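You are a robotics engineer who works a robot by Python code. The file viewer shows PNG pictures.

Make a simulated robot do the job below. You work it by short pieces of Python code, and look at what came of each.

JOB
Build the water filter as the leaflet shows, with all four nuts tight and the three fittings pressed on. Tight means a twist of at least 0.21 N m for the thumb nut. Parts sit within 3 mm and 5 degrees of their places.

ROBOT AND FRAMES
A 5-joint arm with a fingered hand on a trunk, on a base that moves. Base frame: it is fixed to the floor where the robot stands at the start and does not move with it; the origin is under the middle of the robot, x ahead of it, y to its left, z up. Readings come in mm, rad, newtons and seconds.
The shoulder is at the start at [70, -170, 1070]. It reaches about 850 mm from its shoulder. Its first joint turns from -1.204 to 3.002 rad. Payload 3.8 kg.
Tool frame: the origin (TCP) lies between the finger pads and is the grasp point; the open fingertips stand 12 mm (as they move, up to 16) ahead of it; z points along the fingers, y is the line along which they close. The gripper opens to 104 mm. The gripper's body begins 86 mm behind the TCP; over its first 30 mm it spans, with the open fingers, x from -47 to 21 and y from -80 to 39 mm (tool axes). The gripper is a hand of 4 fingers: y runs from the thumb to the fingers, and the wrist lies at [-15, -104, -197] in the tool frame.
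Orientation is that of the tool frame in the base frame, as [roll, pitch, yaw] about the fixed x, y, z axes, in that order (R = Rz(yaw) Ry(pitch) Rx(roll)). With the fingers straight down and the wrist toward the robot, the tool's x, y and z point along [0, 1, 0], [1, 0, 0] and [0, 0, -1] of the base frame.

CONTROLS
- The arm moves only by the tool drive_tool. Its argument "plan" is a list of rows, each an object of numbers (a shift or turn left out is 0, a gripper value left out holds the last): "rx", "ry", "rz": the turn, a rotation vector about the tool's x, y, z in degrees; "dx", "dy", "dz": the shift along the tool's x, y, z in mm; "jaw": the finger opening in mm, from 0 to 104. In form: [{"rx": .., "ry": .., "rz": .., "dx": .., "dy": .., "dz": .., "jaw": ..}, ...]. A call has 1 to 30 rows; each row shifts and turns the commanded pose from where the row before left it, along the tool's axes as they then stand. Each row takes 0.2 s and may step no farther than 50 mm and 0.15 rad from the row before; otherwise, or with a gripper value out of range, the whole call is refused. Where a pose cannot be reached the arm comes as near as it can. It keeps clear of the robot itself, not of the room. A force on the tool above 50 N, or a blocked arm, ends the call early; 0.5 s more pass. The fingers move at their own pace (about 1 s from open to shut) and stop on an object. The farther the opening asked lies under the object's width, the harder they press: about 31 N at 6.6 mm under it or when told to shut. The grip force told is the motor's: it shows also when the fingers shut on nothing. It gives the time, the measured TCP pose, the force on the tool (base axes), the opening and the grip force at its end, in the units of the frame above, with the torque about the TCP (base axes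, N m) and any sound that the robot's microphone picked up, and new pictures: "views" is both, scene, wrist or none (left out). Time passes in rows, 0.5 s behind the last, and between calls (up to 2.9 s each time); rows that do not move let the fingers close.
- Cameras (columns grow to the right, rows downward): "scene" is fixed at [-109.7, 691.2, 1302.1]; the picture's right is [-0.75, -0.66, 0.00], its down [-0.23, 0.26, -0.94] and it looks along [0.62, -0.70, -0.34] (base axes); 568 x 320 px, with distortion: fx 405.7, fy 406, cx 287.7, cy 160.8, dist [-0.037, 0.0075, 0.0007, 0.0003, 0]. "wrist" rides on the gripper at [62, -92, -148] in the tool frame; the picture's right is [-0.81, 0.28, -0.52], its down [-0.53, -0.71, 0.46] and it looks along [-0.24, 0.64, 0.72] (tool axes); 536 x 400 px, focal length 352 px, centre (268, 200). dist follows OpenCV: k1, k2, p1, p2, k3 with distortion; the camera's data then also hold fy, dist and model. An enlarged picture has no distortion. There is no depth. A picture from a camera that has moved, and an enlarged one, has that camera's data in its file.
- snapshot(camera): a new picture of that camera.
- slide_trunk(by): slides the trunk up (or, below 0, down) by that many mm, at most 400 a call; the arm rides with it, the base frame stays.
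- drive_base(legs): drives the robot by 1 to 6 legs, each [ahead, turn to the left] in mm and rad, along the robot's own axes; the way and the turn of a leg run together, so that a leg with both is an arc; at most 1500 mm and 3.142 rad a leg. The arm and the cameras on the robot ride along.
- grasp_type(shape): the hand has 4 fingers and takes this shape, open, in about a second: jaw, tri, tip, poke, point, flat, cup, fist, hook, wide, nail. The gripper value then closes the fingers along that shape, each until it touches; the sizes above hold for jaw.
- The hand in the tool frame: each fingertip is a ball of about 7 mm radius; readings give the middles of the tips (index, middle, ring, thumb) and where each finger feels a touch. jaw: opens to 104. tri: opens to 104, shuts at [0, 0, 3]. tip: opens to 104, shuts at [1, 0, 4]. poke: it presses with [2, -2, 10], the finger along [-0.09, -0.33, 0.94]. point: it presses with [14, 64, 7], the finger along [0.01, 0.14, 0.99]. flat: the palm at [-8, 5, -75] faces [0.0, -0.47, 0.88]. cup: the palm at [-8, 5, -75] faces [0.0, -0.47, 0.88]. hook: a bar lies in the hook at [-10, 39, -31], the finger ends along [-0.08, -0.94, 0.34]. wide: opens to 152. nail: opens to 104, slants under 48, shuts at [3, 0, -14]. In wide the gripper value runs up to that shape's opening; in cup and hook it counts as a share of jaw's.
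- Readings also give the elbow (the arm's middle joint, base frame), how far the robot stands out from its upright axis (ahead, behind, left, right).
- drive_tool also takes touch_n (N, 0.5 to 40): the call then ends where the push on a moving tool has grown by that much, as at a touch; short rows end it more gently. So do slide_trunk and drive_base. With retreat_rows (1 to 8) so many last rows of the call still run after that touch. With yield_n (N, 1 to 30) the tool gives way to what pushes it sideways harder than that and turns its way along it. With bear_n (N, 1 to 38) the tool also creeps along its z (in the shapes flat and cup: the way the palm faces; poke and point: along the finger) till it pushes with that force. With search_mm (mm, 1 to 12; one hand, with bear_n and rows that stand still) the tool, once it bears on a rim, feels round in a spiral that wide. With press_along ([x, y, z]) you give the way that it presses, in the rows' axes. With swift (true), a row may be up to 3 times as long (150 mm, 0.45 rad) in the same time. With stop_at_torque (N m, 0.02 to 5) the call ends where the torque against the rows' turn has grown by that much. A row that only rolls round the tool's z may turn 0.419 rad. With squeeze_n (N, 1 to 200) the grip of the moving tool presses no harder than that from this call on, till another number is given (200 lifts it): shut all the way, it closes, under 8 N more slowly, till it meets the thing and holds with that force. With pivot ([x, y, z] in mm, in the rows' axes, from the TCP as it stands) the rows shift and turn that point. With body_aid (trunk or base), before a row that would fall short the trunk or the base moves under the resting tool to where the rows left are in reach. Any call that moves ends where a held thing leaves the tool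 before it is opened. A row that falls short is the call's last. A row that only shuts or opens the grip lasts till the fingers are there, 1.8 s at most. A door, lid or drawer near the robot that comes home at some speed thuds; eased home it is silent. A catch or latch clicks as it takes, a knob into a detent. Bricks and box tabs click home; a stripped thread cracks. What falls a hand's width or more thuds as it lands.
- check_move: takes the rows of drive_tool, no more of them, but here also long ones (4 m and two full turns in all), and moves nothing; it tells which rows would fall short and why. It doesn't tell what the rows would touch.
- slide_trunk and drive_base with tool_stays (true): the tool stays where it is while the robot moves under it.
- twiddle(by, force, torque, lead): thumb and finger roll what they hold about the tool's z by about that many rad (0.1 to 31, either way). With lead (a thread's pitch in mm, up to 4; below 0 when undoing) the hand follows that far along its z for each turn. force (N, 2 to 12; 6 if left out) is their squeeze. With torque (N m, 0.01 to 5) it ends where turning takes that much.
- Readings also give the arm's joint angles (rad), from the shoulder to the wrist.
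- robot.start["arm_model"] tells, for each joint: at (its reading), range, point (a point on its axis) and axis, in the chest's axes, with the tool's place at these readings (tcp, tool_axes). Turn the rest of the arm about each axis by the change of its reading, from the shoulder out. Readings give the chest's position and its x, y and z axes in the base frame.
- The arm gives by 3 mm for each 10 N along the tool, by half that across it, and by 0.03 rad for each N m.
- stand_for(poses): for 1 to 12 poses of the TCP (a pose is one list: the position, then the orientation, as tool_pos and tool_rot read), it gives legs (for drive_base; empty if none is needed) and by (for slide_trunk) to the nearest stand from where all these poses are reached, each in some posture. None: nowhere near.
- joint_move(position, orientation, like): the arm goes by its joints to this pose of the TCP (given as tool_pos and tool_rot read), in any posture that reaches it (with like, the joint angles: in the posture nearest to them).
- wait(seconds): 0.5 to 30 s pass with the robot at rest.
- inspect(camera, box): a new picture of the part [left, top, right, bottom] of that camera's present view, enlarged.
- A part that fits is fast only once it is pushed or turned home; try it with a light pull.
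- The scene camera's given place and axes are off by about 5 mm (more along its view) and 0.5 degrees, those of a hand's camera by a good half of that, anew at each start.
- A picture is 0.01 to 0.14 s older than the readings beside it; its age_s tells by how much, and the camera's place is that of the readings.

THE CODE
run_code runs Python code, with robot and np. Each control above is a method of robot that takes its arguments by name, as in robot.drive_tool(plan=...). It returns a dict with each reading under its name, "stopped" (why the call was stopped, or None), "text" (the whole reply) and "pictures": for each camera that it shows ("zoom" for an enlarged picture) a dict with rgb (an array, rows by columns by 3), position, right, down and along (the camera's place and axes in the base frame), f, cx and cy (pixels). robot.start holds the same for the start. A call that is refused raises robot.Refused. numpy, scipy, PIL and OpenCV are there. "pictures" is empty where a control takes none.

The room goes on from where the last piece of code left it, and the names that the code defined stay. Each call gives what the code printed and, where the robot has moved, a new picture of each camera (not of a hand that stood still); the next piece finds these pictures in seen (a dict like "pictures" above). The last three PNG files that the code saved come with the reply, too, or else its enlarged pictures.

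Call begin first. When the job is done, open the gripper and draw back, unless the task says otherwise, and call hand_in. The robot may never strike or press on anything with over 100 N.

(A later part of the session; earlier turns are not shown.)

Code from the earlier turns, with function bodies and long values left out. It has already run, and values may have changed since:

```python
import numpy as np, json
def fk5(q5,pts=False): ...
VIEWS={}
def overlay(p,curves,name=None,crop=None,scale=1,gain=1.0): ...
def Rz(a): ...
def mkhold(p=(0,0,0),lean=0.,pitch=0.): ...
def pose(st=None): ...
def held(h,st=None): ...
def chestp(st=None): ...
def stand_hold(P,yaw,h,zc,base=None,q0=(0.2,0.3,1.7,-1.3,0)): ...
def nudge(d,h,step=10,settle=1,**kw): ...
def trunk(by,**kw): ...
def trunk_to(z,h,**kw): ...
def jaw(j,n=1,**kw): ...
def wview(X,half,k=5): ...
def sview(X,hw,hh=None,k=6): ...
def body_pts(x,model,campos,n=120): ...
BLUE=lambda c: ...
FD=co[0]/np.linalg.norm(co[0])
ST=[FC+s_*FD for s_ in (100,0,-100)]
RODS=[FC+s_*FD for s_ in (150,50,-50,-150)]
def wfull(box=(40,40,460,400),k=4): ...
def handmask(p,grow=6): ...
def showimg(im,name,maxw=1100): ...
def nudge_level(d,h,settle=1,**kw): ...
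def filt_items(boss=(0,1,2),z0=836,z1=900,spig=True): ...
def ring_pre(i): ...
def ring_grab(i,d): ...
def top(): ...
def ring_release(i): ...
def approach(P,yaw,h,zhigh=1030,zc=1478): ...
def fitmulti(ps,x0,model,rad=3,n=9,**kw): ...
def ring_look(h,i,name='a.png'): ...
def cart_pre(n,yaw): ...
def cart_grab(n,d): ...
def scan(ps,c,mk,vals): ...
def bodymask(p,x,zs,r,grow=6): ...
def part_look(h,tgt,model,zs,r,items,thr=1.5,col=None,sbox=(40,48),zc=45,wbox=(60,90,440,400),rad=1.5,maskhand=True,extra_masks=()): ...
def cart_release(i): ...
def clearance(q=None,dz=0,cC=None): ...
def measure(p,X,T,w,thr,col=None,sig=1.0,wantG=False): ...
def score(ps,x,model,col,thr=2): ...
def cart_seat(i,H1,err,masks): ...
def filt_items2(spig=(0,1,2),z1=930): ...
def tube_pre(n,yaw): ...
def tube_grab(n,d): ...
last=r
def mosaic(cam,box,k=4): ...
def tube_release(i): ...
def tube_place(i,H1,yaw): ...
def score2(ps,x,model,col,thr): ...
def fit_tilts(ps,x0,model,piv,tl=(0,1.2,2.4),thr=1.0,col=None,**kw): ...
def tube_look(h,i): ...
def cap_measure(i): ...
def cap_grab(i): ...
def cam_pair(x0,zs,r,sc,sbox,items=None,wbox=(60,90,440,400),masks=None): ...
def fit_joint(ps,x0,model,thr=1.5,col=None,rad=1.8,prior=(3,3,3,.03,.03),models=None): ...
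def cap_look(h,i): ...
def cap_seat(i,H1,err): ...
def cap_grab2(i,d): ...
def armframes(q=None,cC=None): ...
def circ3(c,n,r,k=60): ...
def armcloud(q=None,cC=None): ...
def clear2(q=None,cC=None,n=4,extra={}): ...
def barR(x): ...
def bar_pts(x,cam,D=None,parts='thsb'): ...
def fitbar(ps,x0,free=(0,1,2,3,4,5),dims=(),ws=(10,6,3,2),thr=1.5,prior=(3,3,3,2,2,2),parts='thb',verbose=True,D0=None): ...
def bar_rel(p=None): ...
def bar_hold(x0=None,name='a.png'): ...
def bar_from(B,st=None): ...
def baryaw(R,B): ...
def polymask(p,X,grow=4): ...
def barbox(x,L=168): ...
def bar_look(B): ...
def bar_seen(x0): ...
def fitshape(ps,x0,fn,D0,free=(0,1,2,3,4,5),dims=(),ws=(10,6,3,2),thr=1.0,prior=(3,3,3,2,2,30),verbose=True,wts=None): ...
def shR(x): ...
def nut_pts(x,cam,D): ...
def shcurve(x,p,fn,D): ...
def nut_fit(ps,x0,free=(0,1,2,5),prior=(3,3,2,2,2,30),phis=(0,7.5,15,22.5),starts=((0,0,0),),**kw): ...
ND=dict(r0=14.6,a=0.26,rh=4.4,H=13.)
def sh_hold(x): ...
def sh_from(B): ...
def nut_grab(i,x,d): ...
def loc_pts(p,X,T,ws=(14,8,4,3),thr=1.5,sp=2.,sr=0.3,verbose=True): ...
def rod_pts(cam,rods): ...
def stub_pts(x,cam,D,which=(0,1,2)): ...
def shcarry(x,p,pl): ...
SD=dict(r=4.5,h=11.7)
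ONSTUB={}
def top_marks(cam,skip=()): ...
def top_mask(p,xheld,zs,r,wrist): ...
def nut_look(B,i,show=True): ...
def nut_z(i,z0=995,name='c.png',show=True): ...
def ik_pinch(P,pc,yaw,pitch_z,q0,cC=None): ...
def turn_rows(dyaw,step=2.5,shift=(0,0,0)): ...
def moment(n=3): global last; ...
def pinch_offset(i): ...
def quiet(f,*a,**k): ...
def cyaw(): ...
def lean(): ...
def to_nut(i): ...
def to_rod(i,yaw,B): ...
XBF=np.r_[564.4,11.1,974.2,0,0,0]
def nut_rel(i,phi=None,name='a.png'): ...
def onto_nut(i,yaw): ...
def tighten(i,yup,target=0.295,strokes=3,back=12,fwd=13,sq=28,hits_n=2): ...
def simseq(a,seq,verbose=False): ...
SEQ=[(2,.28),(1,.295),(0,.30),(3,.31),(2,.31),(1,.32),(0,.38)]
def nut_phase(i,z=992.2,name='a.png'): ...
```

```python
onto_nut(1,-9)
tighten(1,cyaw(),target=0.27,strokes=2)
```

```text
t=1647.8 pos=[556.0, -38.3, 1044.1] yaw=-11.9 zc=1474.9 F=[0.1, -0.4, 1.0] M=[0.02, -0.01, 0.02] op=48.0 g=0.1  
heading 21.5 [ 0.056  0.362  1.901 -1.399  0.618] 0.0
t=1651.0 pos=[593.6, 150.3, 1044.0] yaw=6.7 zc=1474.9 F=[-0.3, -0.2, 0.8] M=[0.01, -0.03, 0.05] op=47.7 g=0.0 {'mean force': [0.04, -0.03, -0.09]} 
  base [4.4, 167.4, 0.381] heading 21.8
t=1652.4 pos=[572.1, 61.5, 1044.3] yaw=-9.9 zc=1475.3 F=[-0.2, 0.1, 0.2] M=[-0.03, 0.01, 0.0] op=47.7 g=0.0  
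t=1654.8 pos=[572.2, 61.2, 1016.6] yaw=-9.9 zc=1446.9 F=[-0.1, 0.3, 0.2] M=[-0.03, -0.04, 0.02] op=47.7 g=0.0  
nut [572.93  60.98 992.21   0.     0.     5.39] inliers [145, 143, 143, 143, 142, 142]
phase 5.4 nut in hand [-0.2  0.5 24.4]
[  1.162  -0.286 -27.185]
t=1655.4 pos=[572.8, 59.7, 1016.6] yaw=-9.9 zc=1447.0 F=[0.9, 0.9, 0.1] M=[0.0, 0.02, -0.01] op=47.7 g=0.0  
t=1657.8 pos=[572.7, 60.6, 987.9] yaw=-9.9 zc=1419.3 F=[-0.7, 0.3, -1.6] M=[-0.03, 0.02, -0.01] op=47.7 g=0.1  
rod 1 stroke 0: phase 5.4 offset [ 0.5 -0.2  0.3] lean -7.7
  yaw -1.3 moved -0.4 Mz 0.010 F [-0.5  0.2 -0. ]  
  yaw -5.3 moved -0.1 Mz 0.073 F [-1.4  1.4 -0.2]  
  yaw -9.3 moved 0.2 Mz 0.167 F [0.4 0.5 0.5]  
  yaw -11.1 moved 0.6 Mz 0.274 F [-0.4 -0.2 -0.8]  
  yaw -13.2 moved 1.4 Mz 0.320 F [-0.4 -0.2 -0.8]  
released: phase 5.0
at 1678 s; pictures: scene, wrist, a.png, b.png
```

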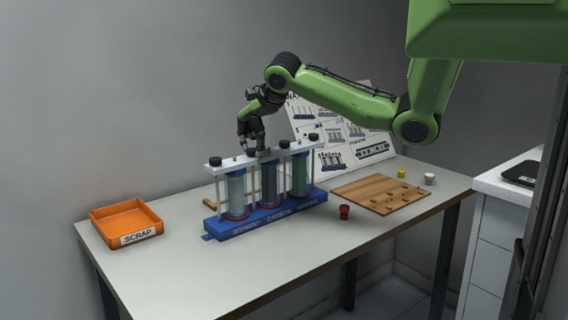

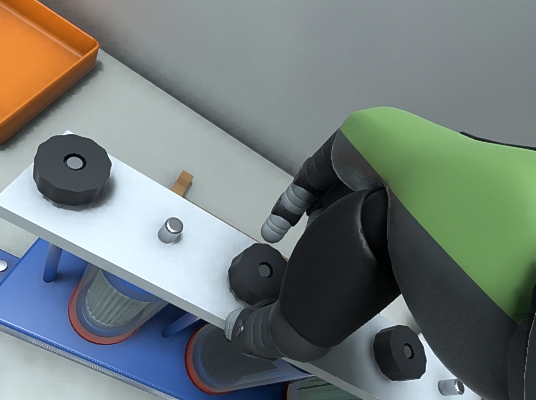

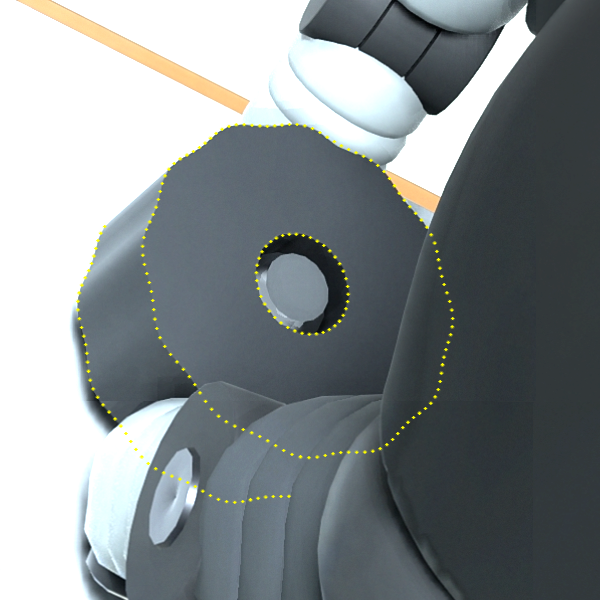

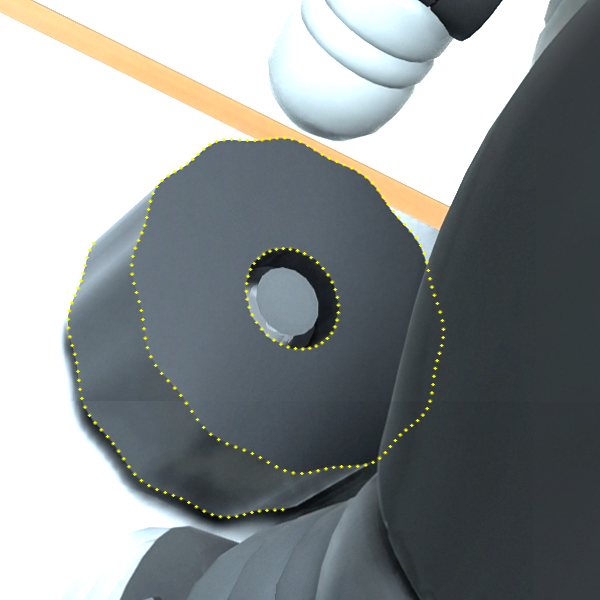

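```python
jaw(48,n=1); trunk(40,touch_n=4); top()
g=VIEWS['gaugeA']; g2=VIEWS['gaugeB']
s=sview([350,-455,820],26,16); showimg(overlay(s,[],scale=3,gain=1.3),'a.png',1000)
s2=sview([406.8,-99.9,818],13,14); showimg(overlay(s2,[],scale=4,gain=1.2),'b.png',700)
showimg(g2['rgb'],'c.png',600)
HF=mkhold((0,-0.5,-3),pitch=-0.7)
for nm,P,yaws in (('red',(406.8,-99.9),(-9,-25,-40)),('yel',(427.4,-452.5),(-50,-60,-70,-80)),('gauge',(338,-460),(-55,-65,-75,-85))):
    for yaw in yaws:
        hd,q,e=stand_hold([*P,1060],yaw,HF,1478); zc=1478-(1060-833)
        cC=(np.array([*chestp()[0][:2],zc]),Rz(np.radians(hd))); t,R,PP=fk5(q,True)
        print(nm,yaw,round(hd,1),q,round(e,1),'elbow',(cC[0]+cC[1]@PP[2]).round(),'shoulder',(cC[0]+cC[1]@PP[1]).round(),clear2(q,cC,1))
```

```text
t=1678.2 pos=[572.8, 62.5, 989.4] yaw=-10.2 zc=1419.3 F=[0.4, 0.7, 0.1] M=[0.01, 0.04, -0.01] op=46.7 g=0.0 {'mean force': [0.51, 0.02, 0.2]} 
t=1681.2 pos=[573.1, 60.6, 1028.4] yaw=-10.3 zc=1457.1 F=[0.0, 0.1, 0.8] M=[0.01, -0.01, -0.01] op=46.7 g=0.1  
t=1681.9 pos=[573.6, 60.9, 1049.7] yaw=-10.3 zc=1479.7 F=[-0.7, -1.0, 0.2] M=[-0.02, -0.02, 0.02] op=46.7 g=0.0  
red -9 -23.6 [ 0.05  -0.186  2.014 -1.43  -0.306] 0.0 elbow [ 65.  24. 919.] shoulder [  -3.  -15. 1251.] [(73.0, 'cap2', 'body')]
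red -25 0.3 [-0.196  0.373  2.233 -1.463  0.624] 0.0 elbow [  40. -125.  935.] shoulder [  72.   -1. 1251.] [(68.9, 'bar2', 'body')]
red -40 14.2 [-0.422  0.711  2.304 -1.596  1.342] 0.0 elbow [  88. -213. 1004.] shoulder [ 110.   21. 1251.] [(67.8, 'bar1', 'body')]
yel -50 -34.6 [ 0.722  0.164  0.97  -1.051  0.202] 0.0 elbow [ 131. -195. 1019.] shoulder [ -38.  -11. 1251.] [(178.2, 'bar0', 'cam')]
yel -60 -24.0 [ 0.579  0.367  1.152 -1.17   0.514] 0.0 elbow [ 127. -207. 1002.] shoulder [  -4.  -15. 1251.] [(166.6, 'bar0', 'cam')]
yel -70 -16.5 [ 0.479  0.514  1.228 -1.27   0.795] 0.0 elbow [ 128. -221. 1003.] shoulder [  20.  -14. 1251.] [(159.9, 'bar0', 'cam')]
yel -80 -11.1 [ 0.418  0.612  1.246 -1.367  1.032] 0.0 elbow [ 136. -230. 1009.] shoulder [  37.  -12. 1251.] [(158.6, 'bar0', 'cam')]
gauge -55 -41.6 [ 0.586  0.142  1.221 -1.163  0.194] 0.0 elbow [  66. -181.  987.] shoulder [ -60.   -5. 1251.] [(234.9, 'bar0', 'cam')]
gauge -65 -31.3 [ 0.46   0.348  1.367 -1.262  0.524] 0.0 elbow [  56. -200.  978.] shoulder [ -27.  -13. 1251.] [(221.1, 'bar0', 'cam')]
gauge -75 -23.9 [ 0.366  0.497  1.432 -1.357  0.817] 0.0 elbow [  53. -218.  983.] shoulder [  -4.  -15. 1251.] [(211.1, 'bar0', 'cam')]
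gauge -85 -18.7 [ 0.308  0.594  1.449 -1.455  1.06 ] 0.0 elbow [  59. -232.  992.] shoulder [  13.  -15. 1251.] [(205.8, 'bar0', 'cam')]
at 1682 s; pictures: scene, wrist, a.png, b.png, c.png
```

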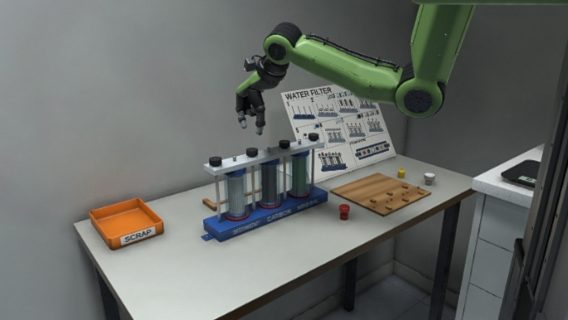

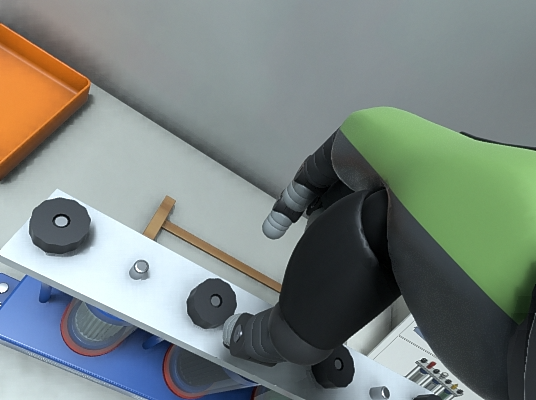

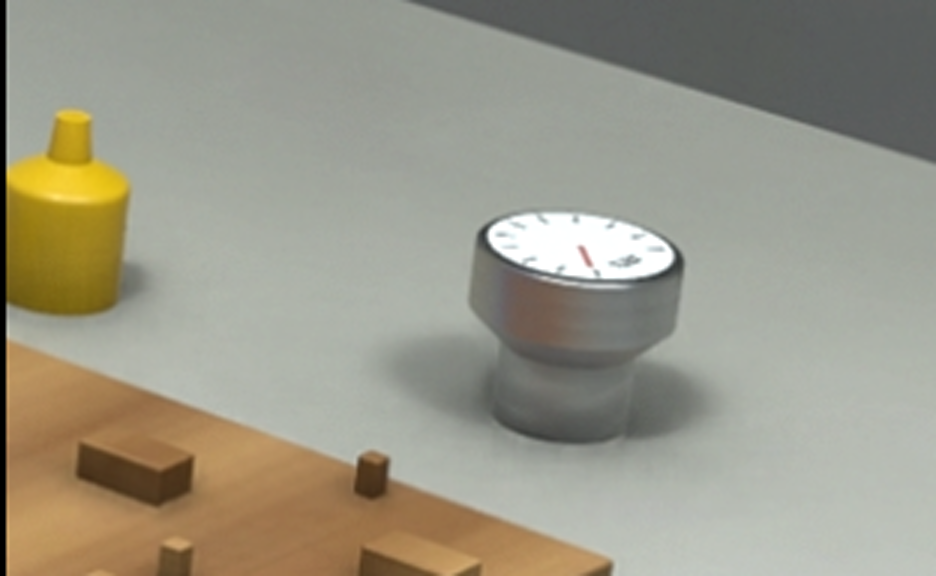

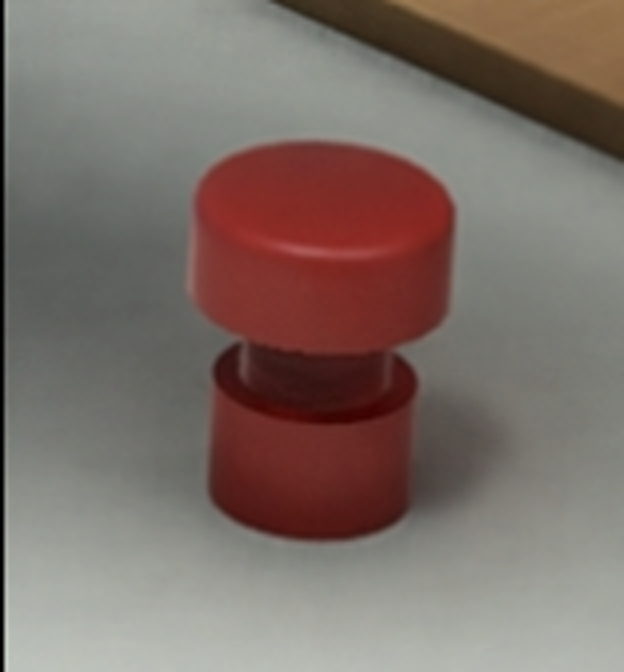

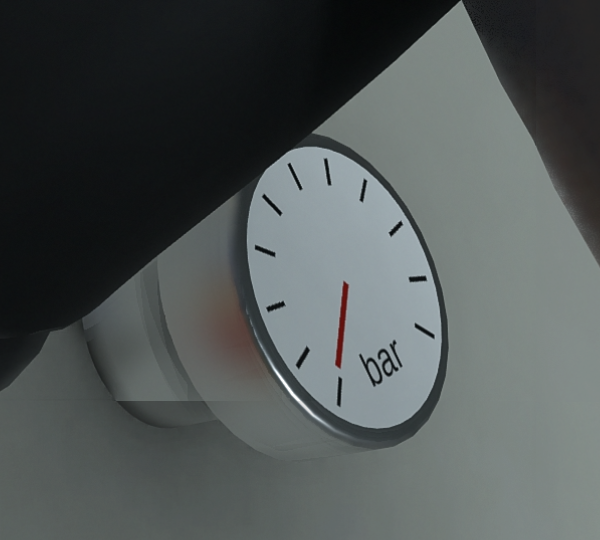

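```python
HF=mkhold((0,-0.4,-2.8),pitch=-0.7)
PRED=np.array([406.8,-99.9])
approach(PRED,-25,HF,zhigh=1060)
c=clear2(None,(chestp()[0]+[0,0,836-held(HF)[2]],chestp()[1])); print(c); assert c[0][0]>15
trunk_to(872,HF)
p=wview([*PRED,822],60,6); p['mask']=handmask(p); s=sview([*PRED,818],13,14)
def rev_pts(x,cam,D):
    X,T,vis=body_pts(np.r_[x[:3],np.tan(np.radians(x[4])),-np.tan(np.radians(x[3]))],D['m'](D),cam,120); return X,T,vis
RD=dict(rh=13.8,z1=-1.5,z2=-12.,rf=11.,z3=-22.,z4=-36.,m=lambda D:[('far',D['z1'],D['rh']),('side',D['z2']+1,D['rh'],D['z1']-1),('near',D['z2'],D['rh']),('near',D['z4'],D['rf']),('side',D['z4']+1,D['rf'],D['z3']-1)])
x0=np.r_[PRED,836,0,0,0]
showimg(overlay(p,[shcurve(x0,p,rev_pts,RD)],gain=1.3),'a.png',800); showimg(overlay(s,[shcurve(x0,s,rev_pts,RD)],scale=4,gain=1.3),'b.png',700)
```

```text
t=1682.5 pos=[572.5, 60.5, 1057.5] yaw=-10.8 zc=1478.8 F=[-0.2, -0.2, -0.2] M=[0.0, -0.03, 0.02] op=46.7 g=0.1  
heading 0.3 [-0.196  0.373  2.234 -1.463  0.624] 0.0
t=1685.7 pos=[490.7, -145.4, 1056.5] yaw=-32.8 zc=1479.6 F=[-1.2, -0.9, 0.9] M=[-0.01, -0.02, 0.03] op=46.7 g=0.0 {'mean force': [0.01, -0.21, -0.03]} 
  base [2.7, 169.3, -0.001] heading -0.2
t=1687.3 pos=[408.1, -101.2, 1057.4] yaw=-24.6 zc=1479.6 F=[-1.0, -0.1, 0.8] M=[0.01, -0.01, 0.04] op=46.9 g=0.1  
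[(68.5, 'bar2', 'body'), (135.3, 'bar1', 'flange'), (168.5, 'bar6', 'cam'), (185.7, 'bar0', 'wrist')]
t=1690.0 pos=[408.1, -100.6, 869.8] yaw=-24.6 zc=1293.0 F=[-0.1, -0.3, -0.4] M=[0.01, -0.01, 0.02] op=46.9 g=0.1  
at 1690 s; pictures: scene, wrist, a.png, b.png
```

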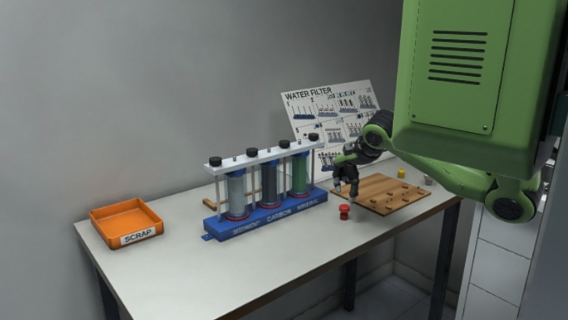

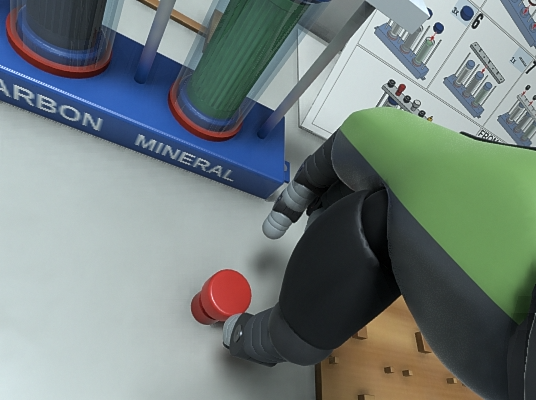

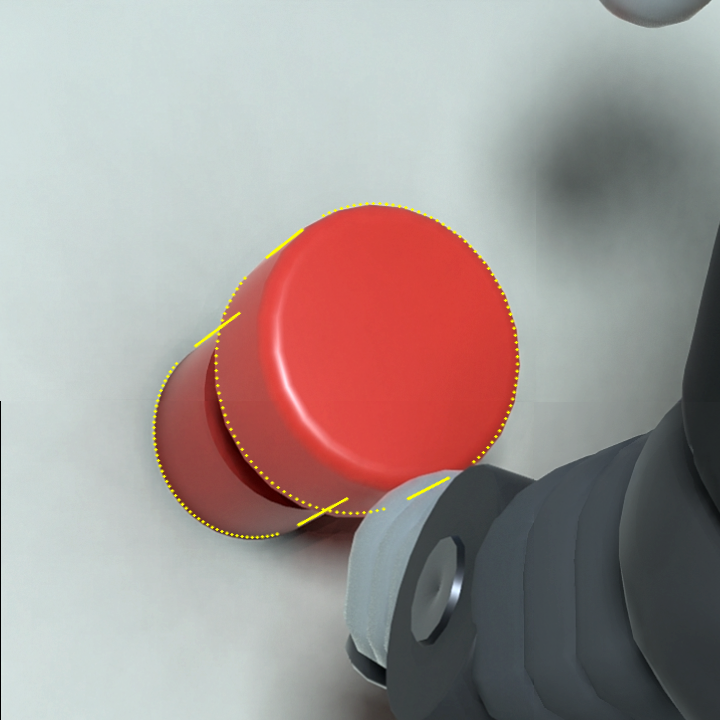

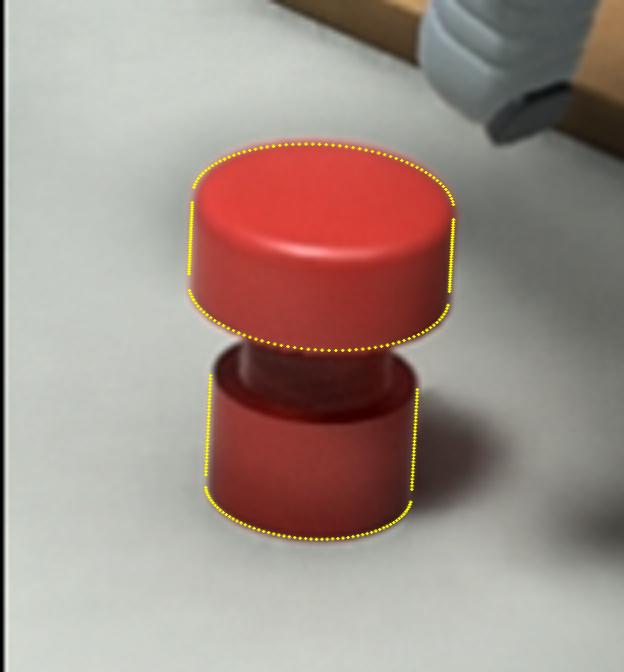

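```python
xs,RD,_=fitshape([s],x0,rev_pts,RD,free=(0,1),dims=('rh','rf','z2'),ws=(5,3,2),prior=(.5,.5,1,1,1,1))
x,RD,_=fitshape([p],x0,rev_pts,RD,free=(0,1),dims=('rh','z1','rf'),ws=(8,4,2))
def rev_fit(ps,x0,D,free=(0,1,2),prior=(3,3,.3,2,2,30),rad=1.3,ws=(14,8,4,2),thr=1.0,verbose=True):
    st=[(0,0,0)]+([(rad,0,0),(-rad,0,0),(0,rad,0),(0,-rad,0)] if rad else [])
    res=[fitshape(ps,np.array(x0,float)+np.r_[d,0,0,0],rev_pts,D,free=free,prior=prior,verbose=False,ws=ws,thr=thr) for d in st]
    res.sort(key=lambda a:-a[2]); x=res[0][0]
    if verbose: print('fit',x[:5].round(2),'inliers',[a[2] for a in res])
    return x
def fit_rel(P,ztop,D,h,name='a.png'):
    p=wview([*P,ztop-14],60,6); p['mask']=handmask(p)
    x=rev_fit([p],np.r_[P,ztop,0,0,0],D); d=x[:3]-held(h); print('to part',d.round(2)); showimg(overlay(p,[shcurve(x,p,rev_pts,D)],gain=1.3),name,700); return x,d
def fit_grab(P,ztop,D,h,sq=8):
    x,d=fit_rel(P,ztop,D,h); assert np.hypot(*d[:2])<5 and abs(d[2]+35)<10
    if np.hypot(*d[:2])>0.8: nudge([d[0],d[1],0],h)
    r=trunk(d[2]+0.5,touch_n=3); assert not r['stopped']
    x,d=fit_rel(P,ztop,D,h)
    if abs(d[2])>1.3: trunk(d[2],touch_n=3); x,d=fit_rel(P,ztop,D,h)
    for k in range(2):
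        if np.hypot(*d[:2])>0.9: nudge([d[0]*.8,d[1]*.8,0],h); x,d=fit_rel(P,ztop,D,h)
    B=sh_hold(x)
    jaw(10,n=2,squeeze_n=3); jaw(10,n=2,squeeze_n=sq)
    trunk(30)
    x0=sh_from(B); p=wview(x0[:3]-[0,0,14],60,6); p['mask']=handmask(p); s=sview(x0[:3]-[0,0,16],16,16)
    x=rev_fit([p],x0,D,free=(0,1,2,3,4),prior=(2,2,.4,2,2,30))
    showimg(overlay(p,[shcurve(x,p,rev_pts,D)],gain=1.3),'a.png',800); showimg(overlay(s,[shcurve(x,s,rev_pts,D)],scale=4,gain=1.3),'b.png',800)
    return sh_hold(x)
H1=fit_grab(PRED,836,RD,HF)
```

```text
fit [406.58 -99.93 836.     0.     0.     0.  ] {'rh': 13.79, 'rf': 10.99, 'z2': -12.28} inl 286 / 292 sd [0.09 0.12 0.05 0.07 0.13]
fit [ 406.55 -100.    836.      0.      0.      0.  ] {'rh': 13.95, 'z1': -1.56, 'rf': 11.04} inl 161 / 168 sd [0.02 0.05 0.04 0.14 0.04]
fit [406.54 -99.98 836.04   0.     0.  ] inliers [163, 163, 163, 163, 162]
to part [ -1.15   0.44 -36.56]
t=1690.4 pos=[406.0, -100.7, 868.4] yaw=-24.6 zc=1292.9 F=[-0.5, -0.3, -0.1] M=[-0.02, -0.01, 0.01] op=46.9 g=0.1  
t=1693.4 pos=[406.1, -100.3, 832.2] yaw=-24.6 zc=1255.9 F=[0.2, -0.1, -0.5] M=[-0.02, 0.0, -0.01] op=46.9 g=0.1  
fit [406.26 -99.72 835.99   0.     0.  ] inliers [117, 116, 116, 113, 53]
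to part [0.57 0.41 1.  ]
hold p [ 0.61 -0.03 -3.79] lean, pitch [-0.23 -1.01]
t=1694.6 pos=[406.2, -100.3, 832.3] yaw=-24.6 zc=1255.9 F=[-0.8, 0.6, 1.3] M=[0.0, -0.03, 0.0] op=21.4 g=3.6 {'mean force': [0.22, -0.11, 0.3], 'touch': [[1.1, 13.5, 4.6], None, None, [-0.2, -13.9, 4.8]]} 
t=1695.3 pos=[406.1, -100.2, 832.3] yaw=-24.6 zc=1255.9 F=[0.4, 0.0, -0.4] M=[0.01, -0.01, 0.02] op=20.6 g=7.9 {'mean force': [-0.37, -0.15, 0.48], 'touch': [[1.5, 13.2, 4.5], None, None, [0.6, -14.2, 3.1]]} 
t=1696.3 pos=[406.4, -100.4, 861.2] yaw=-24.6 zc=1282.8 F=[0.2, 0.5, -0.5] M=[0.01, -0.03, -0.01] op=20.6 g=8.2 {'touch': [[1.2, 12.4, 4.9], None, None, [1.1, -13.4, 2.4]]} 
fit [407.1  -99.96 863.63   0.24   1.18] inliers [131, 131, 131, 129, 129]
hold p [ 0.69  0.5  -2.42] lean, pitch [-0.39 -2.19]
at 1696 s; pictures: scene, wrist, a.png, b.png
```

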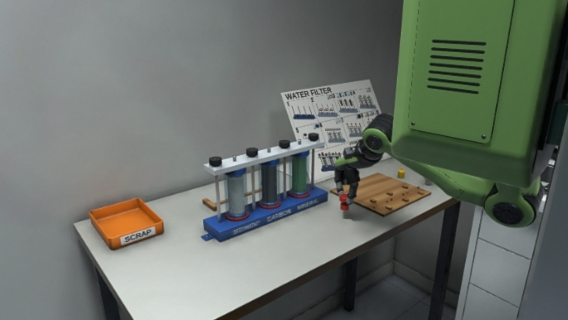

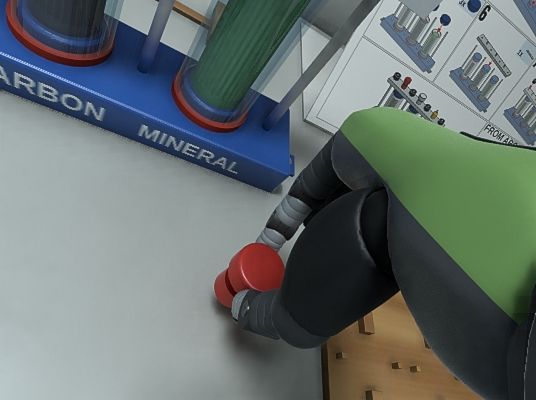

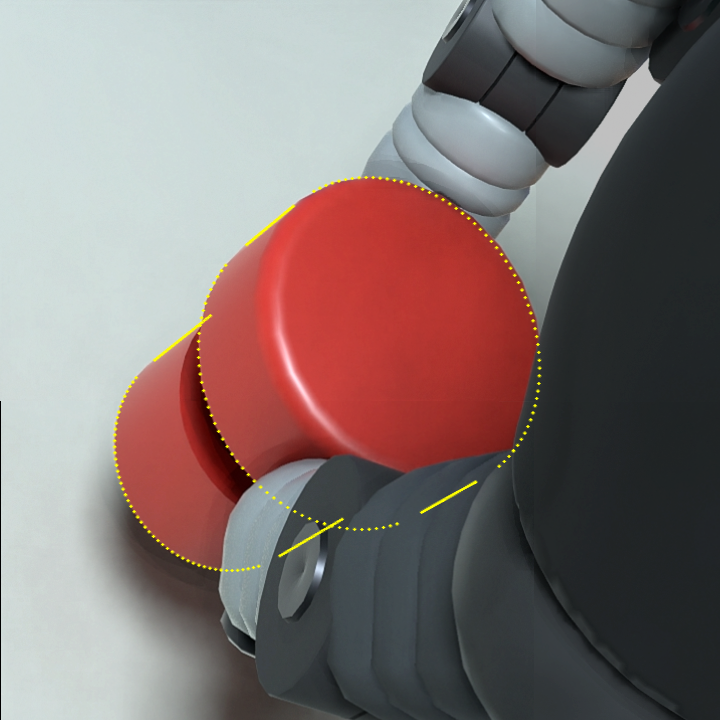

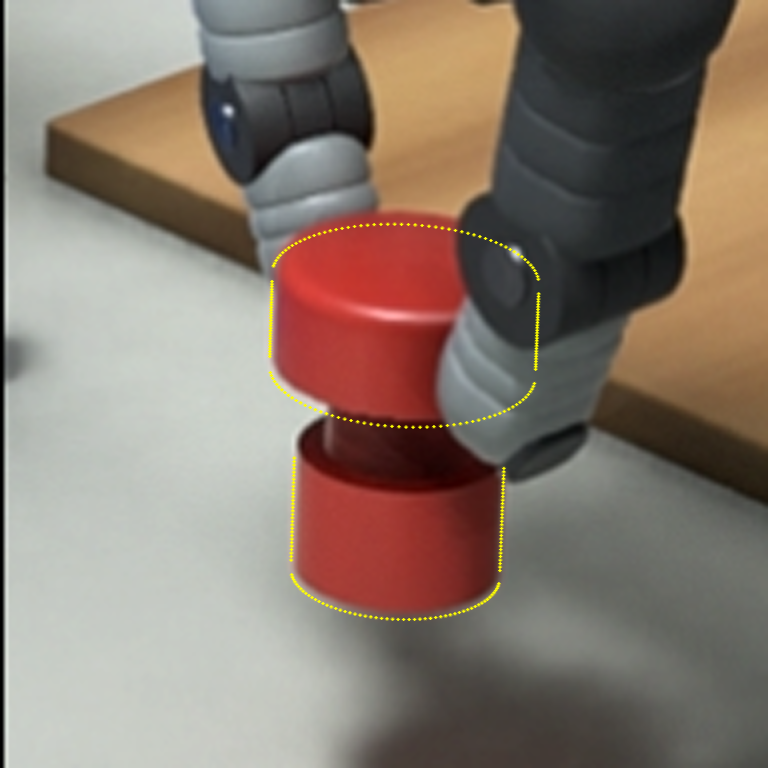

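```python
NPH={0:27.2,1:5.0,2:24.2,3:14.4}
def top_marks2(cam):
    Xs=[];Ts=[]
    for i in range(4): X,T,v=nut_pts(np.r_[RODS[i],991.9,0,0,NPH[i]],cam,ND); Xs.append(X[v][::2]);Ts.append(T[v][::2])
    st=[j for j in range(3) if j not in ONSTUB]
    if st: X,T,v=stub_pts(XBF,cam,SD,st); Xs.append(X[v]);Ts.append(T[v])
    X,T=bar_pts(XBF,cam,parts='tb'); Xs.append(X);Ts.append(T)
    return np.vstack(Xs),np.vstack(Ts)
def stubxy(j): return XBF[:2]+FD*(100,0,-100)[j]
def top_mask2(p,x0,Ht,r,wrist):
    m=bodymask(p,np.r_[x0[:3],0,0],(-Ht,0),r)
    if wrist: m|=handmask(p)
    for j,(h_,r_) in ONSTUB.items(): m|=bodymask(p,np.r_[ST[j],974,0,0],(0,h_),r_)
    return m
def fit_look(B,j,D,Ht,r,held_=True):
    x0=sh_from(B) if held_ else np.array(B,float); p=wfull((20,130,440,400),4); s=sview([*ST[j],1000],45,30)
    pm=dict(p); pm['mask']=top_mask2(p,x0,Ht,r+1,True); pl=loc_pts(pm,*top_marks2(p['position']))
    sm=dict(s); sm['mask']=top_mask2(s,x0,Ht,r+1,False); sl=loc_pts(sm,*top_marks2(s['position']),ws=(6,4,3),sp=1.,sr=0.05)
    pl['mask']=handmask(p); sl.pop('mask')
    x1=shcarry(x0,p,pl) if held_ else x0
    t,R=pose(); th=t+R@np.array(last['fingertips'])[3]
    sl['mask']=polymask(sl,np.array([th+[a,b,c] for a in (-8,8) for b in (-8,8) for c in (-10,50)]),2)
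    xb_=rev_fit([pl,sl],x1,D,free=(0,1,2,3,4),prior=(2,2,2,2,2,30),ws=(10,5,3,2))
    Bn=sh_hold(shcarry(xb_,pl,p))
    b=xb_[:3]+shR(xb_)@[0,0,-Ht]; err=np.r_[stubxy(j)-b[:2],b[2]-XBF[2]]; print('foot to stub',err[:2].round(2),'foot over bar',err[2].round(2),'tilt',xb_[3:5].round(1))
    showimg(overlay(pl,[pl['X'],shcurve(xb_,pl,rev_pts,D)],gain=1.0),'a.png',1200); showimg(overlay(sl,[sl['X'],shcurve(xb_,sl,rev_pts,D)],scale=2.5,gain=1.2),'b.png',1300)
    return Bn,err
XBF[2]=974.0
H1['p']=np.array([1.0,-0.2,-3.5])
approach(stubxy(0),-9,H1,zhigh=1062)
trunk_to(974+13+7+36,H1,touch_n=2)
H1,err=fit_look(H1,0,RD,36,14)
```

```text
t=1699.3 pos=[406.6, -100.6, 1057.0] yaw=-24.6 zc=1477.6 F=[0.3, 0.1, -1.1] M=[0.01, 0.01, -0.02] op=20.6 g=8.0 {'touch': [[0.9, 13.4, 5.6], None, None, [0.8, -14.0, 2.8]]} 
heading 30.5 [-0.001  0.474  1.979 -1.464  0.818] 0.0
t=1702.8 pos=[486.6, 143.2, 1057.6] yaw=6.1 zc=1477.7 F=[0.6, 0.8, -0.2] M=[0.0, 0.01, 0.0] op=21.7 g=7.9 {'mean force': [-0.09, 0.02, -0.19], 'touch': [[1.0, 13.1, 4.4], None, None, [0.4, -13.8, 3.8]]} 
  base [-0.7, 167.2, 0.529] heading 30.5
t=1704.3 pos=[580.3, 109.0, 1058.3] yaw=-8.9 zc=1479.6 F=[-0.8, -0.5, -0.2] M=[-0.02, -0.06, -0.04] op=21.7 g=7.6 {'touch': [[0.7, 13.2, 4.4], None, None, [0.5, -14.1, 3.2]]} 
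t=1706.8 pos=[580.0, 109.5, 1024.6] yaw=-8.9 zc=1447.7 F=[0.3, 0.6, -0.6] M=[-0.03, 0.01, 0.02] op=21.7 g=8.8 {'touch': [[0.8, 13.3, 3.7], None, None, [1.2, -14.2, 2.6]]} 
loc [-0.58 -1.38  1.33  4.97  0.01  2.89] inl 260 / 315 sd [0.11 0.25 0.22 1.11 0.15 0.58]
loc [-0.23  0.12  0.04  0.   -0.    0.  ] inl 483 / 530 sd [0.36 0.32 0.18 0.02 0.03 0.02]
fit [ 578.69  110.39 1029.27    0.39   -0.92] inliers [307, 307, 306, 305, 304]
hold p [ 1.18 -1.   -3.72] lean, pitch [-0.11 -1.09]
foot to stub [ 0.7  -0.75] foot over bar 19.27 tilt [ 0.4 -0.9]
at 1707 s; pictures: scene, wrist, a.png, b.png
```

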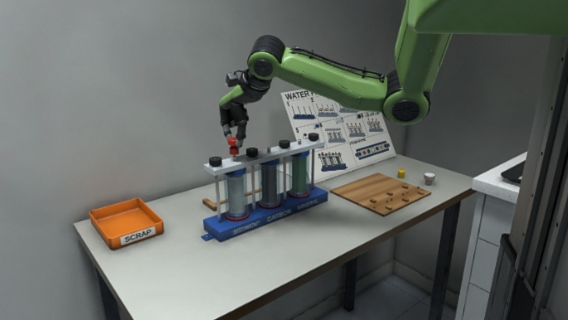

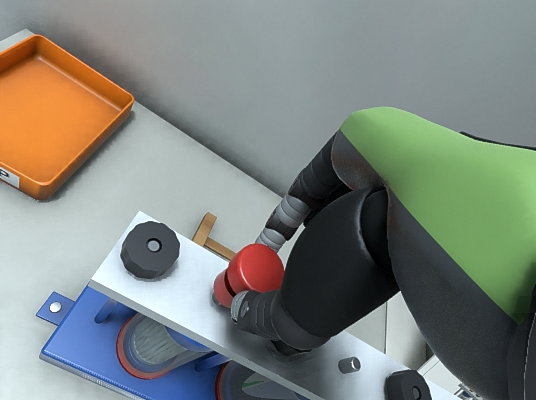

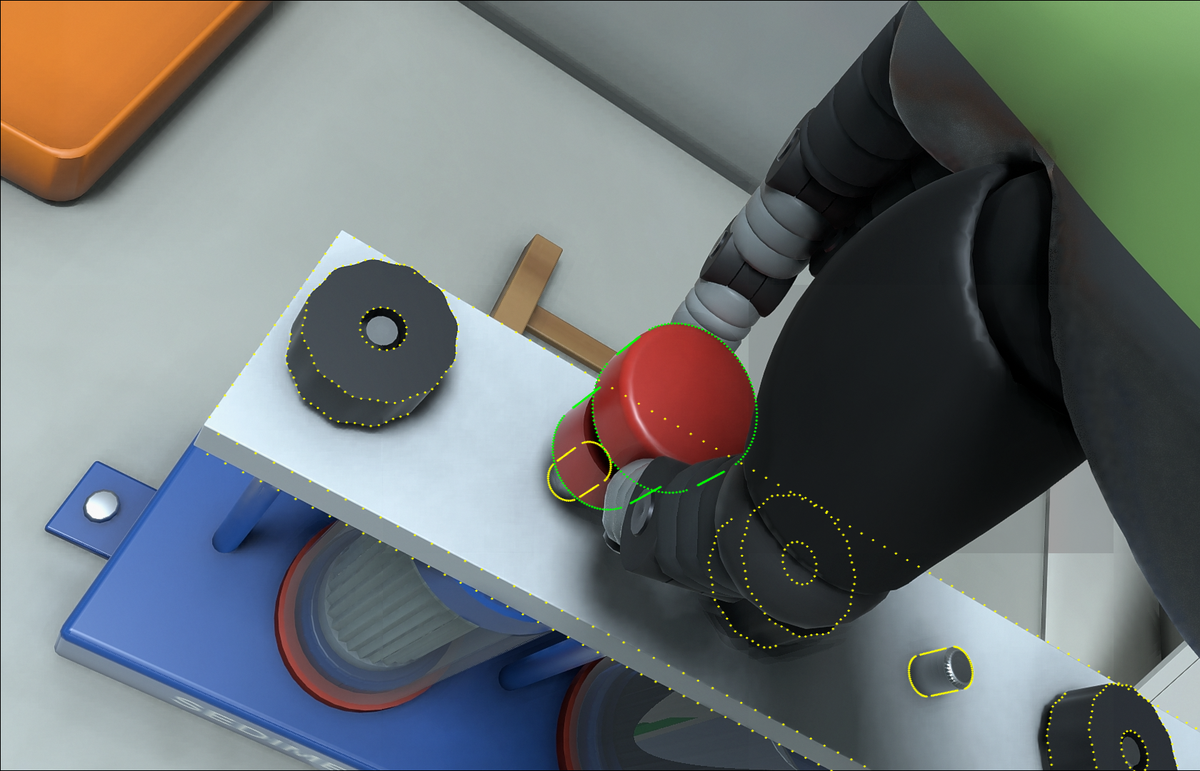

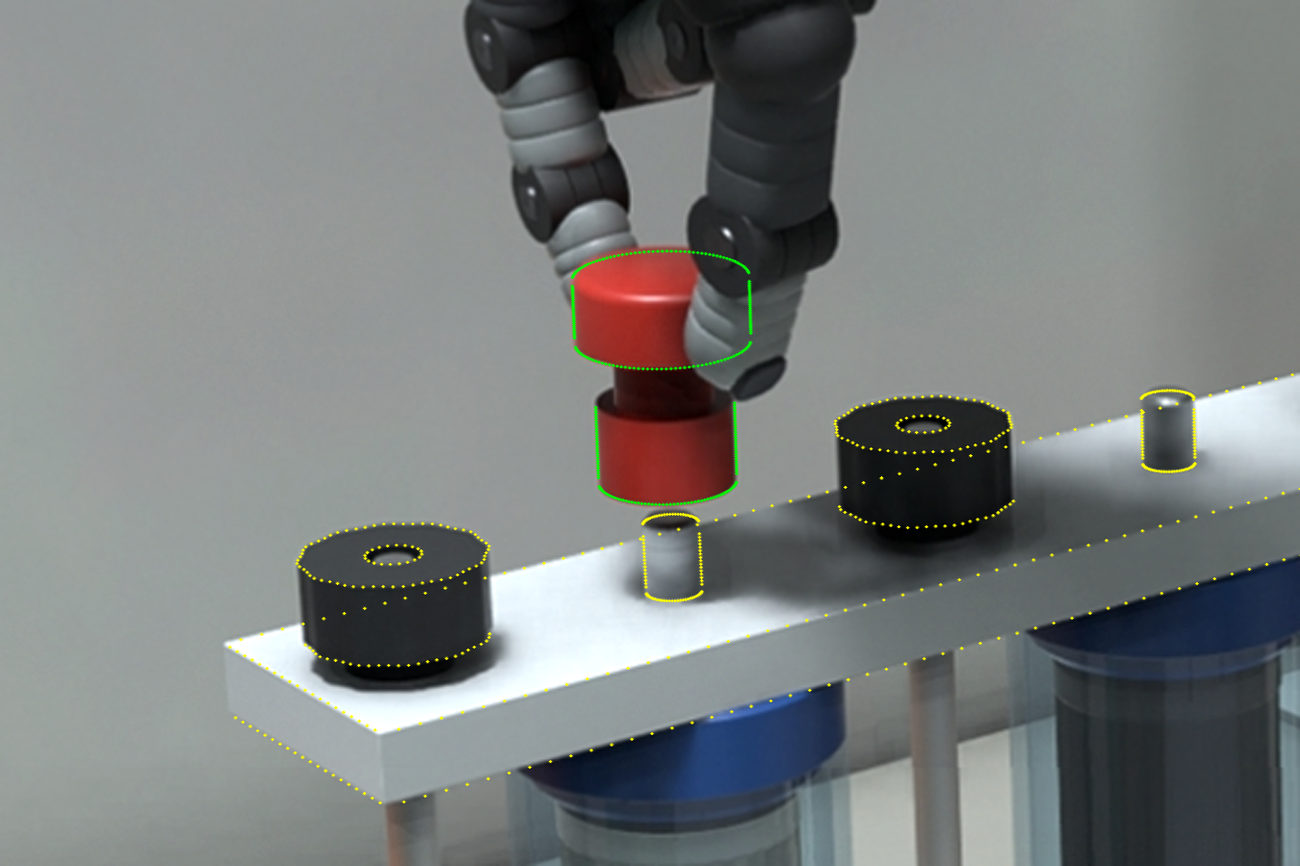

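```python
def fit_centre(B,err,j,D,Ht,r):
    for k in range(5):
        if np.hypot(*err[:2])<0.5: break
        assert np.hypot(*err[:2])<6
        nudge([err[0]*.85,err[1]*.85,0],B); B,err=fit_look(B,j,D,Ht,r)
    return B,err
H1,err=fit_centre(H1,err,0,RD,36,14)
r=trunk(-err[2]-1.5,touch_n=2)
H1,err=fit_look(H1,0,RD,36,14)
```

```text
t=1707.2 pos=[580.9, 107.1, 1025.3] yaw=-8.9 zc=1447.8 F=[-0.9, -0.3, -0.4] M=[0.0, 0.02, -0.02] op=21.8 g=7.7 {'touch': [[0.6, 12.8, 3.9], None, None, [0.9, -15.2, 2.2]]} 
loc [-0.94  0.    0.36  5.75  0.01  3.04] inl 254 / 314 sd [0.1  0.23 0.21 1.05 0.15 0.54]
loc [-0.24  0.13  0.03  0.   -0.    0.  ] inl 486 / 534 sd [0.37 0.33 0.18 0.02 0.03 0.02]
fit [ 579.36  109.72 1028.73    0.49   -1.04] inliers [300, 299, 299, 299, 298]
hold p [ 1.41 -0.93 -3.51] lean, pitch [ 0.09 -0.98]
foot to stub [-0.04 -0.15] foot over bar 18.74 tilt [ 0.5 -1. ]
t=1708.7 pos=[580.2, 108.6, 1017.2] yaw=-8.9 zc=1437.8 F=[-0.2, -0.2, 1.0] M=[0.0, -0.02, -0.02] op=21.9 g=8.1 {'touch': [[1.6, 12.1, 3.9], None, None, [1.2, -14.9, 3.0]]} STOP: the force on the tool changed by as much as was asked; the commanded pose is now the measured one
loc [ 0.64 -0.54 -1.36  3.51  0.01  3.87] inl 276 / 339 sd [0.1  0.22 0.2  1.04 0.15 0.55]
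loc [-0.3   0.24  0.06  0.   -0.    0.  ] inl 462 / 499 sd [0.42 0.38 0.2  0.02 0.03 0.03]
fit [ 580.21  110.83 1019.41   -1.65    0.25] inliers [284, 281, 280, 265, 234]
hold p [ 1.82 -1.07 -3.84] lean, pitch [-2.27 -1.83]
foot to stub [-0.09  0.09] foot over bar 9.43 tilt [-1.6  0.3]
at 1709 s; pictures: scene, wrist, a.png, b.png
```

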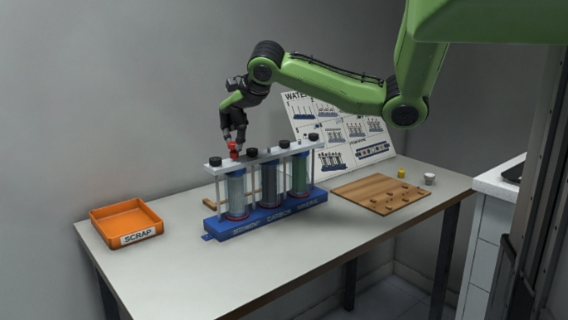

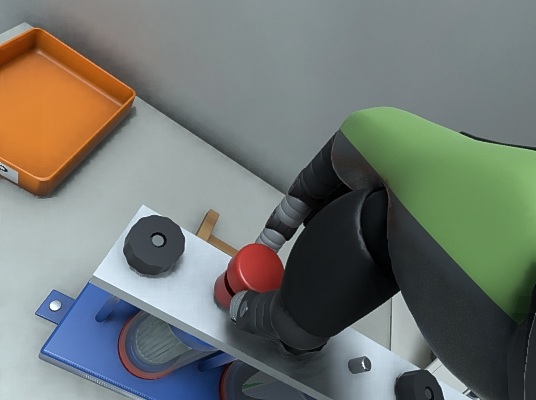

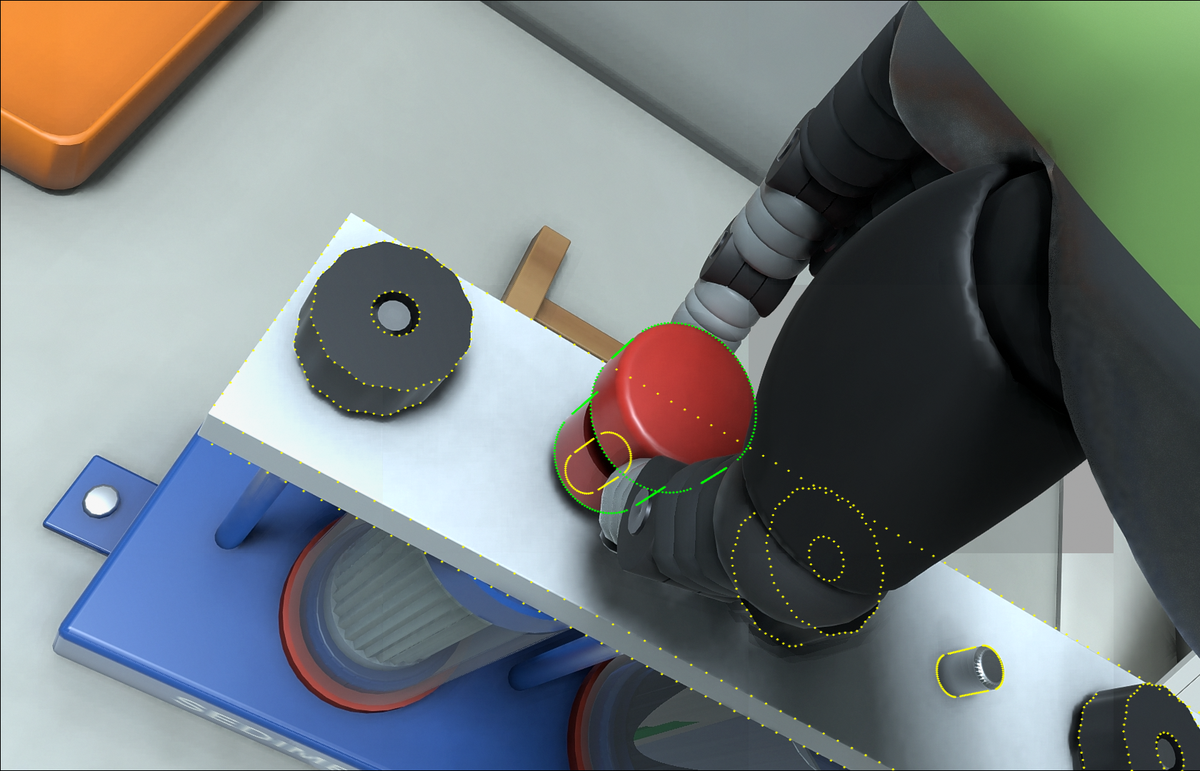

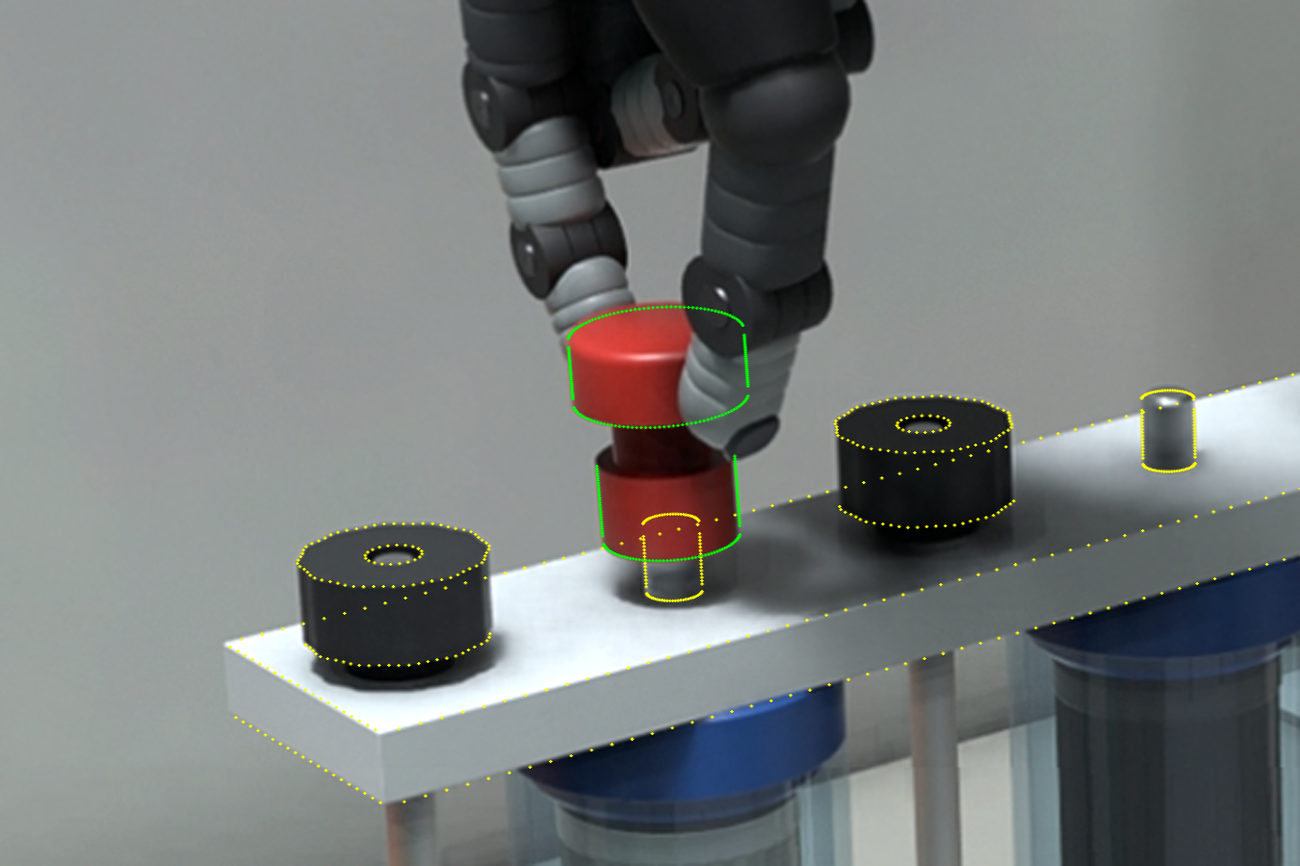

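```python
jaw(8,n=2,squeeze_n=20)
H1,err=fit_look(H1,0,RD,36,14)
a=-(pose()[1]@H1['v']); print(a)
if np.hypot(*a[:2])>0.015:
    nudge([-a[0]*28,-a[1]*28,0],H1); H1,err=fit_look(H1,0,RD,36,14)
r=trunk(-err[2]-3,touch_n=12); print(r['text'])
H1,err=fit_look(H1,0,RD,36,14)
```

```text
t=1709.5 pos=[579.9, 108.6, 1017.3] yaw=-8.9 zc=1437.6 F=[-1.1, 0.0, 0.7] M=[-0.01, 0.06, 0.03] op=19.9 g=20.2 {'mean force': [-0.49, -0.28, 0.72], 'touch': [[1.2, 12.6, 4.2], None, None, [0.7, -14.0, 2.7]]} 
loc [ 0.34 -0.77 -1.13  5.97  0.01  2.5 ] inl 279 / 344 sd [0.1  0.22 0.21 1.05 0.15 0.56]
loc [-0.28  0.22  0.05  0.   -0.    0.  ] inl 464 / 501 sd [0.41 0.36 0.2  0.02 0.02 0.03]
fit [ 579.83  110.89 1019.37   -1.78   -0.39] inliers [293, 286, 284, 279, 276]
hold p [ 1.91 -0.77 -3.64] lean, pitch [-2.27 -1.27]
foot to stub [-0.1   0.11] foot over bar 9.38 tilt [-1.8 -0.4]
[-0.007  0.037  0.999]
t=1710.2 pos=[580.5, 108.4, 1016.8] yaw=-9.0 zc=1437.6 F=[-1.0, 0.9, -0.3] M=[-0.01, 0.01, 0.01] op=19.9 g=20.6 {'touch': [[1.2, 13.0, 4.0], None, None, [2.1, -13.5, 2.9]]} 
loc [-0.57 -1.69 -0.55  5.94  0.    3.4 ] inl 272 / 336 sd [0.11 0.22 0.21 1.08 0.15 0.57]
loc [-0.32  0.23  0.06  0.   -0.    0.  ] inl 462 / 505 sd [0.43 0.38 0.21 0.02 0.03 0.03]
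fit [ 579.64  109.76 1019.36   -0.01   -0.7 ] inliers [290, 289, 289, 289, 288]
hold p [ 1.82 -0.7  -3.55] lean, pitch [-0.46 -1.23]
foot to stub [-0.11  0.13] foot over bar 9.36 tilt [-0.  -0.7]
t=1711.4 pos=[580.4, 109.7, 1009.6] yaw=-8.9 zc=1427.3 F=[-1.0, -2.3, 11.2] M=[-0.01, 0.08, 0.02] op=19.9 g=20.2 {'touch': [[1.6, 12.9, 4.3], None, None, [1.0, -14.0, 3.2]]} 
time: 1711.4
tool_pos: [580.4, 109.7, 1009.6]
tool_rot: [3.099, -0.009, 1.416]
wrist_force: [-1.0, -2.3, 11.2]
moment: [-0.01, 0.08, 0.02]
opening: 19.9
grasp_force: 20.2
shape: tip
fingertips: [[-0.5, 16.8, 4.0], [-8.9, -1.9, -58.8], [-25.2, -4.0, -66.3], [0.7, -19.7, 3.1]]
touch: [[1.6, 12.9, 4.3], -, -, [1.0, -14.0, 3.2]]
joint angles: [0.005, 0.473, 0.0, 1.976, 0.0, -1.463, 0.815]
elbow: [255.9, -59.9, 1123.3]
trunk travel left (down, up): [-879.0, 61.0]
robot x, y, heading: [-0.7, 167.2, 0.529]
stands out: [509.0, 272.0, 309.0, 398.0]
chest position: [1.0, 167.9, 1427.3]
chest axes: [[0.8619, 0.5071, 0.0013], [-0.5071, 0.8619, -0.0004], [-0.0013, -0.0003, 1.0]]
loc [-0.56 -1.33  0.08  3.85  0.01  3.59] inl 271 / 332 sd [0.11 0.22 0.22 1.11 0.15 0.61]
loc [-0.3   0.23  0.02 -0.   -0.    0.  ] inl 436 / 474 sd [0.41 0.37 0.2  0.02 0.02 0.03]
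fit [ 579.6   111.2  1013.68   -2.3    -0.98] inliers [260, 251, 241, 206, 190]
hold p [ 1.92 -0.61 -4.29] lean, pitch [-2.86 -1.09]
foot to stub [-0.25  0.12] foot over bar 3.72 tilt [-2.3 -1. ]
at 1711 s; pictures: scene, wrist, a.png, b.png
```

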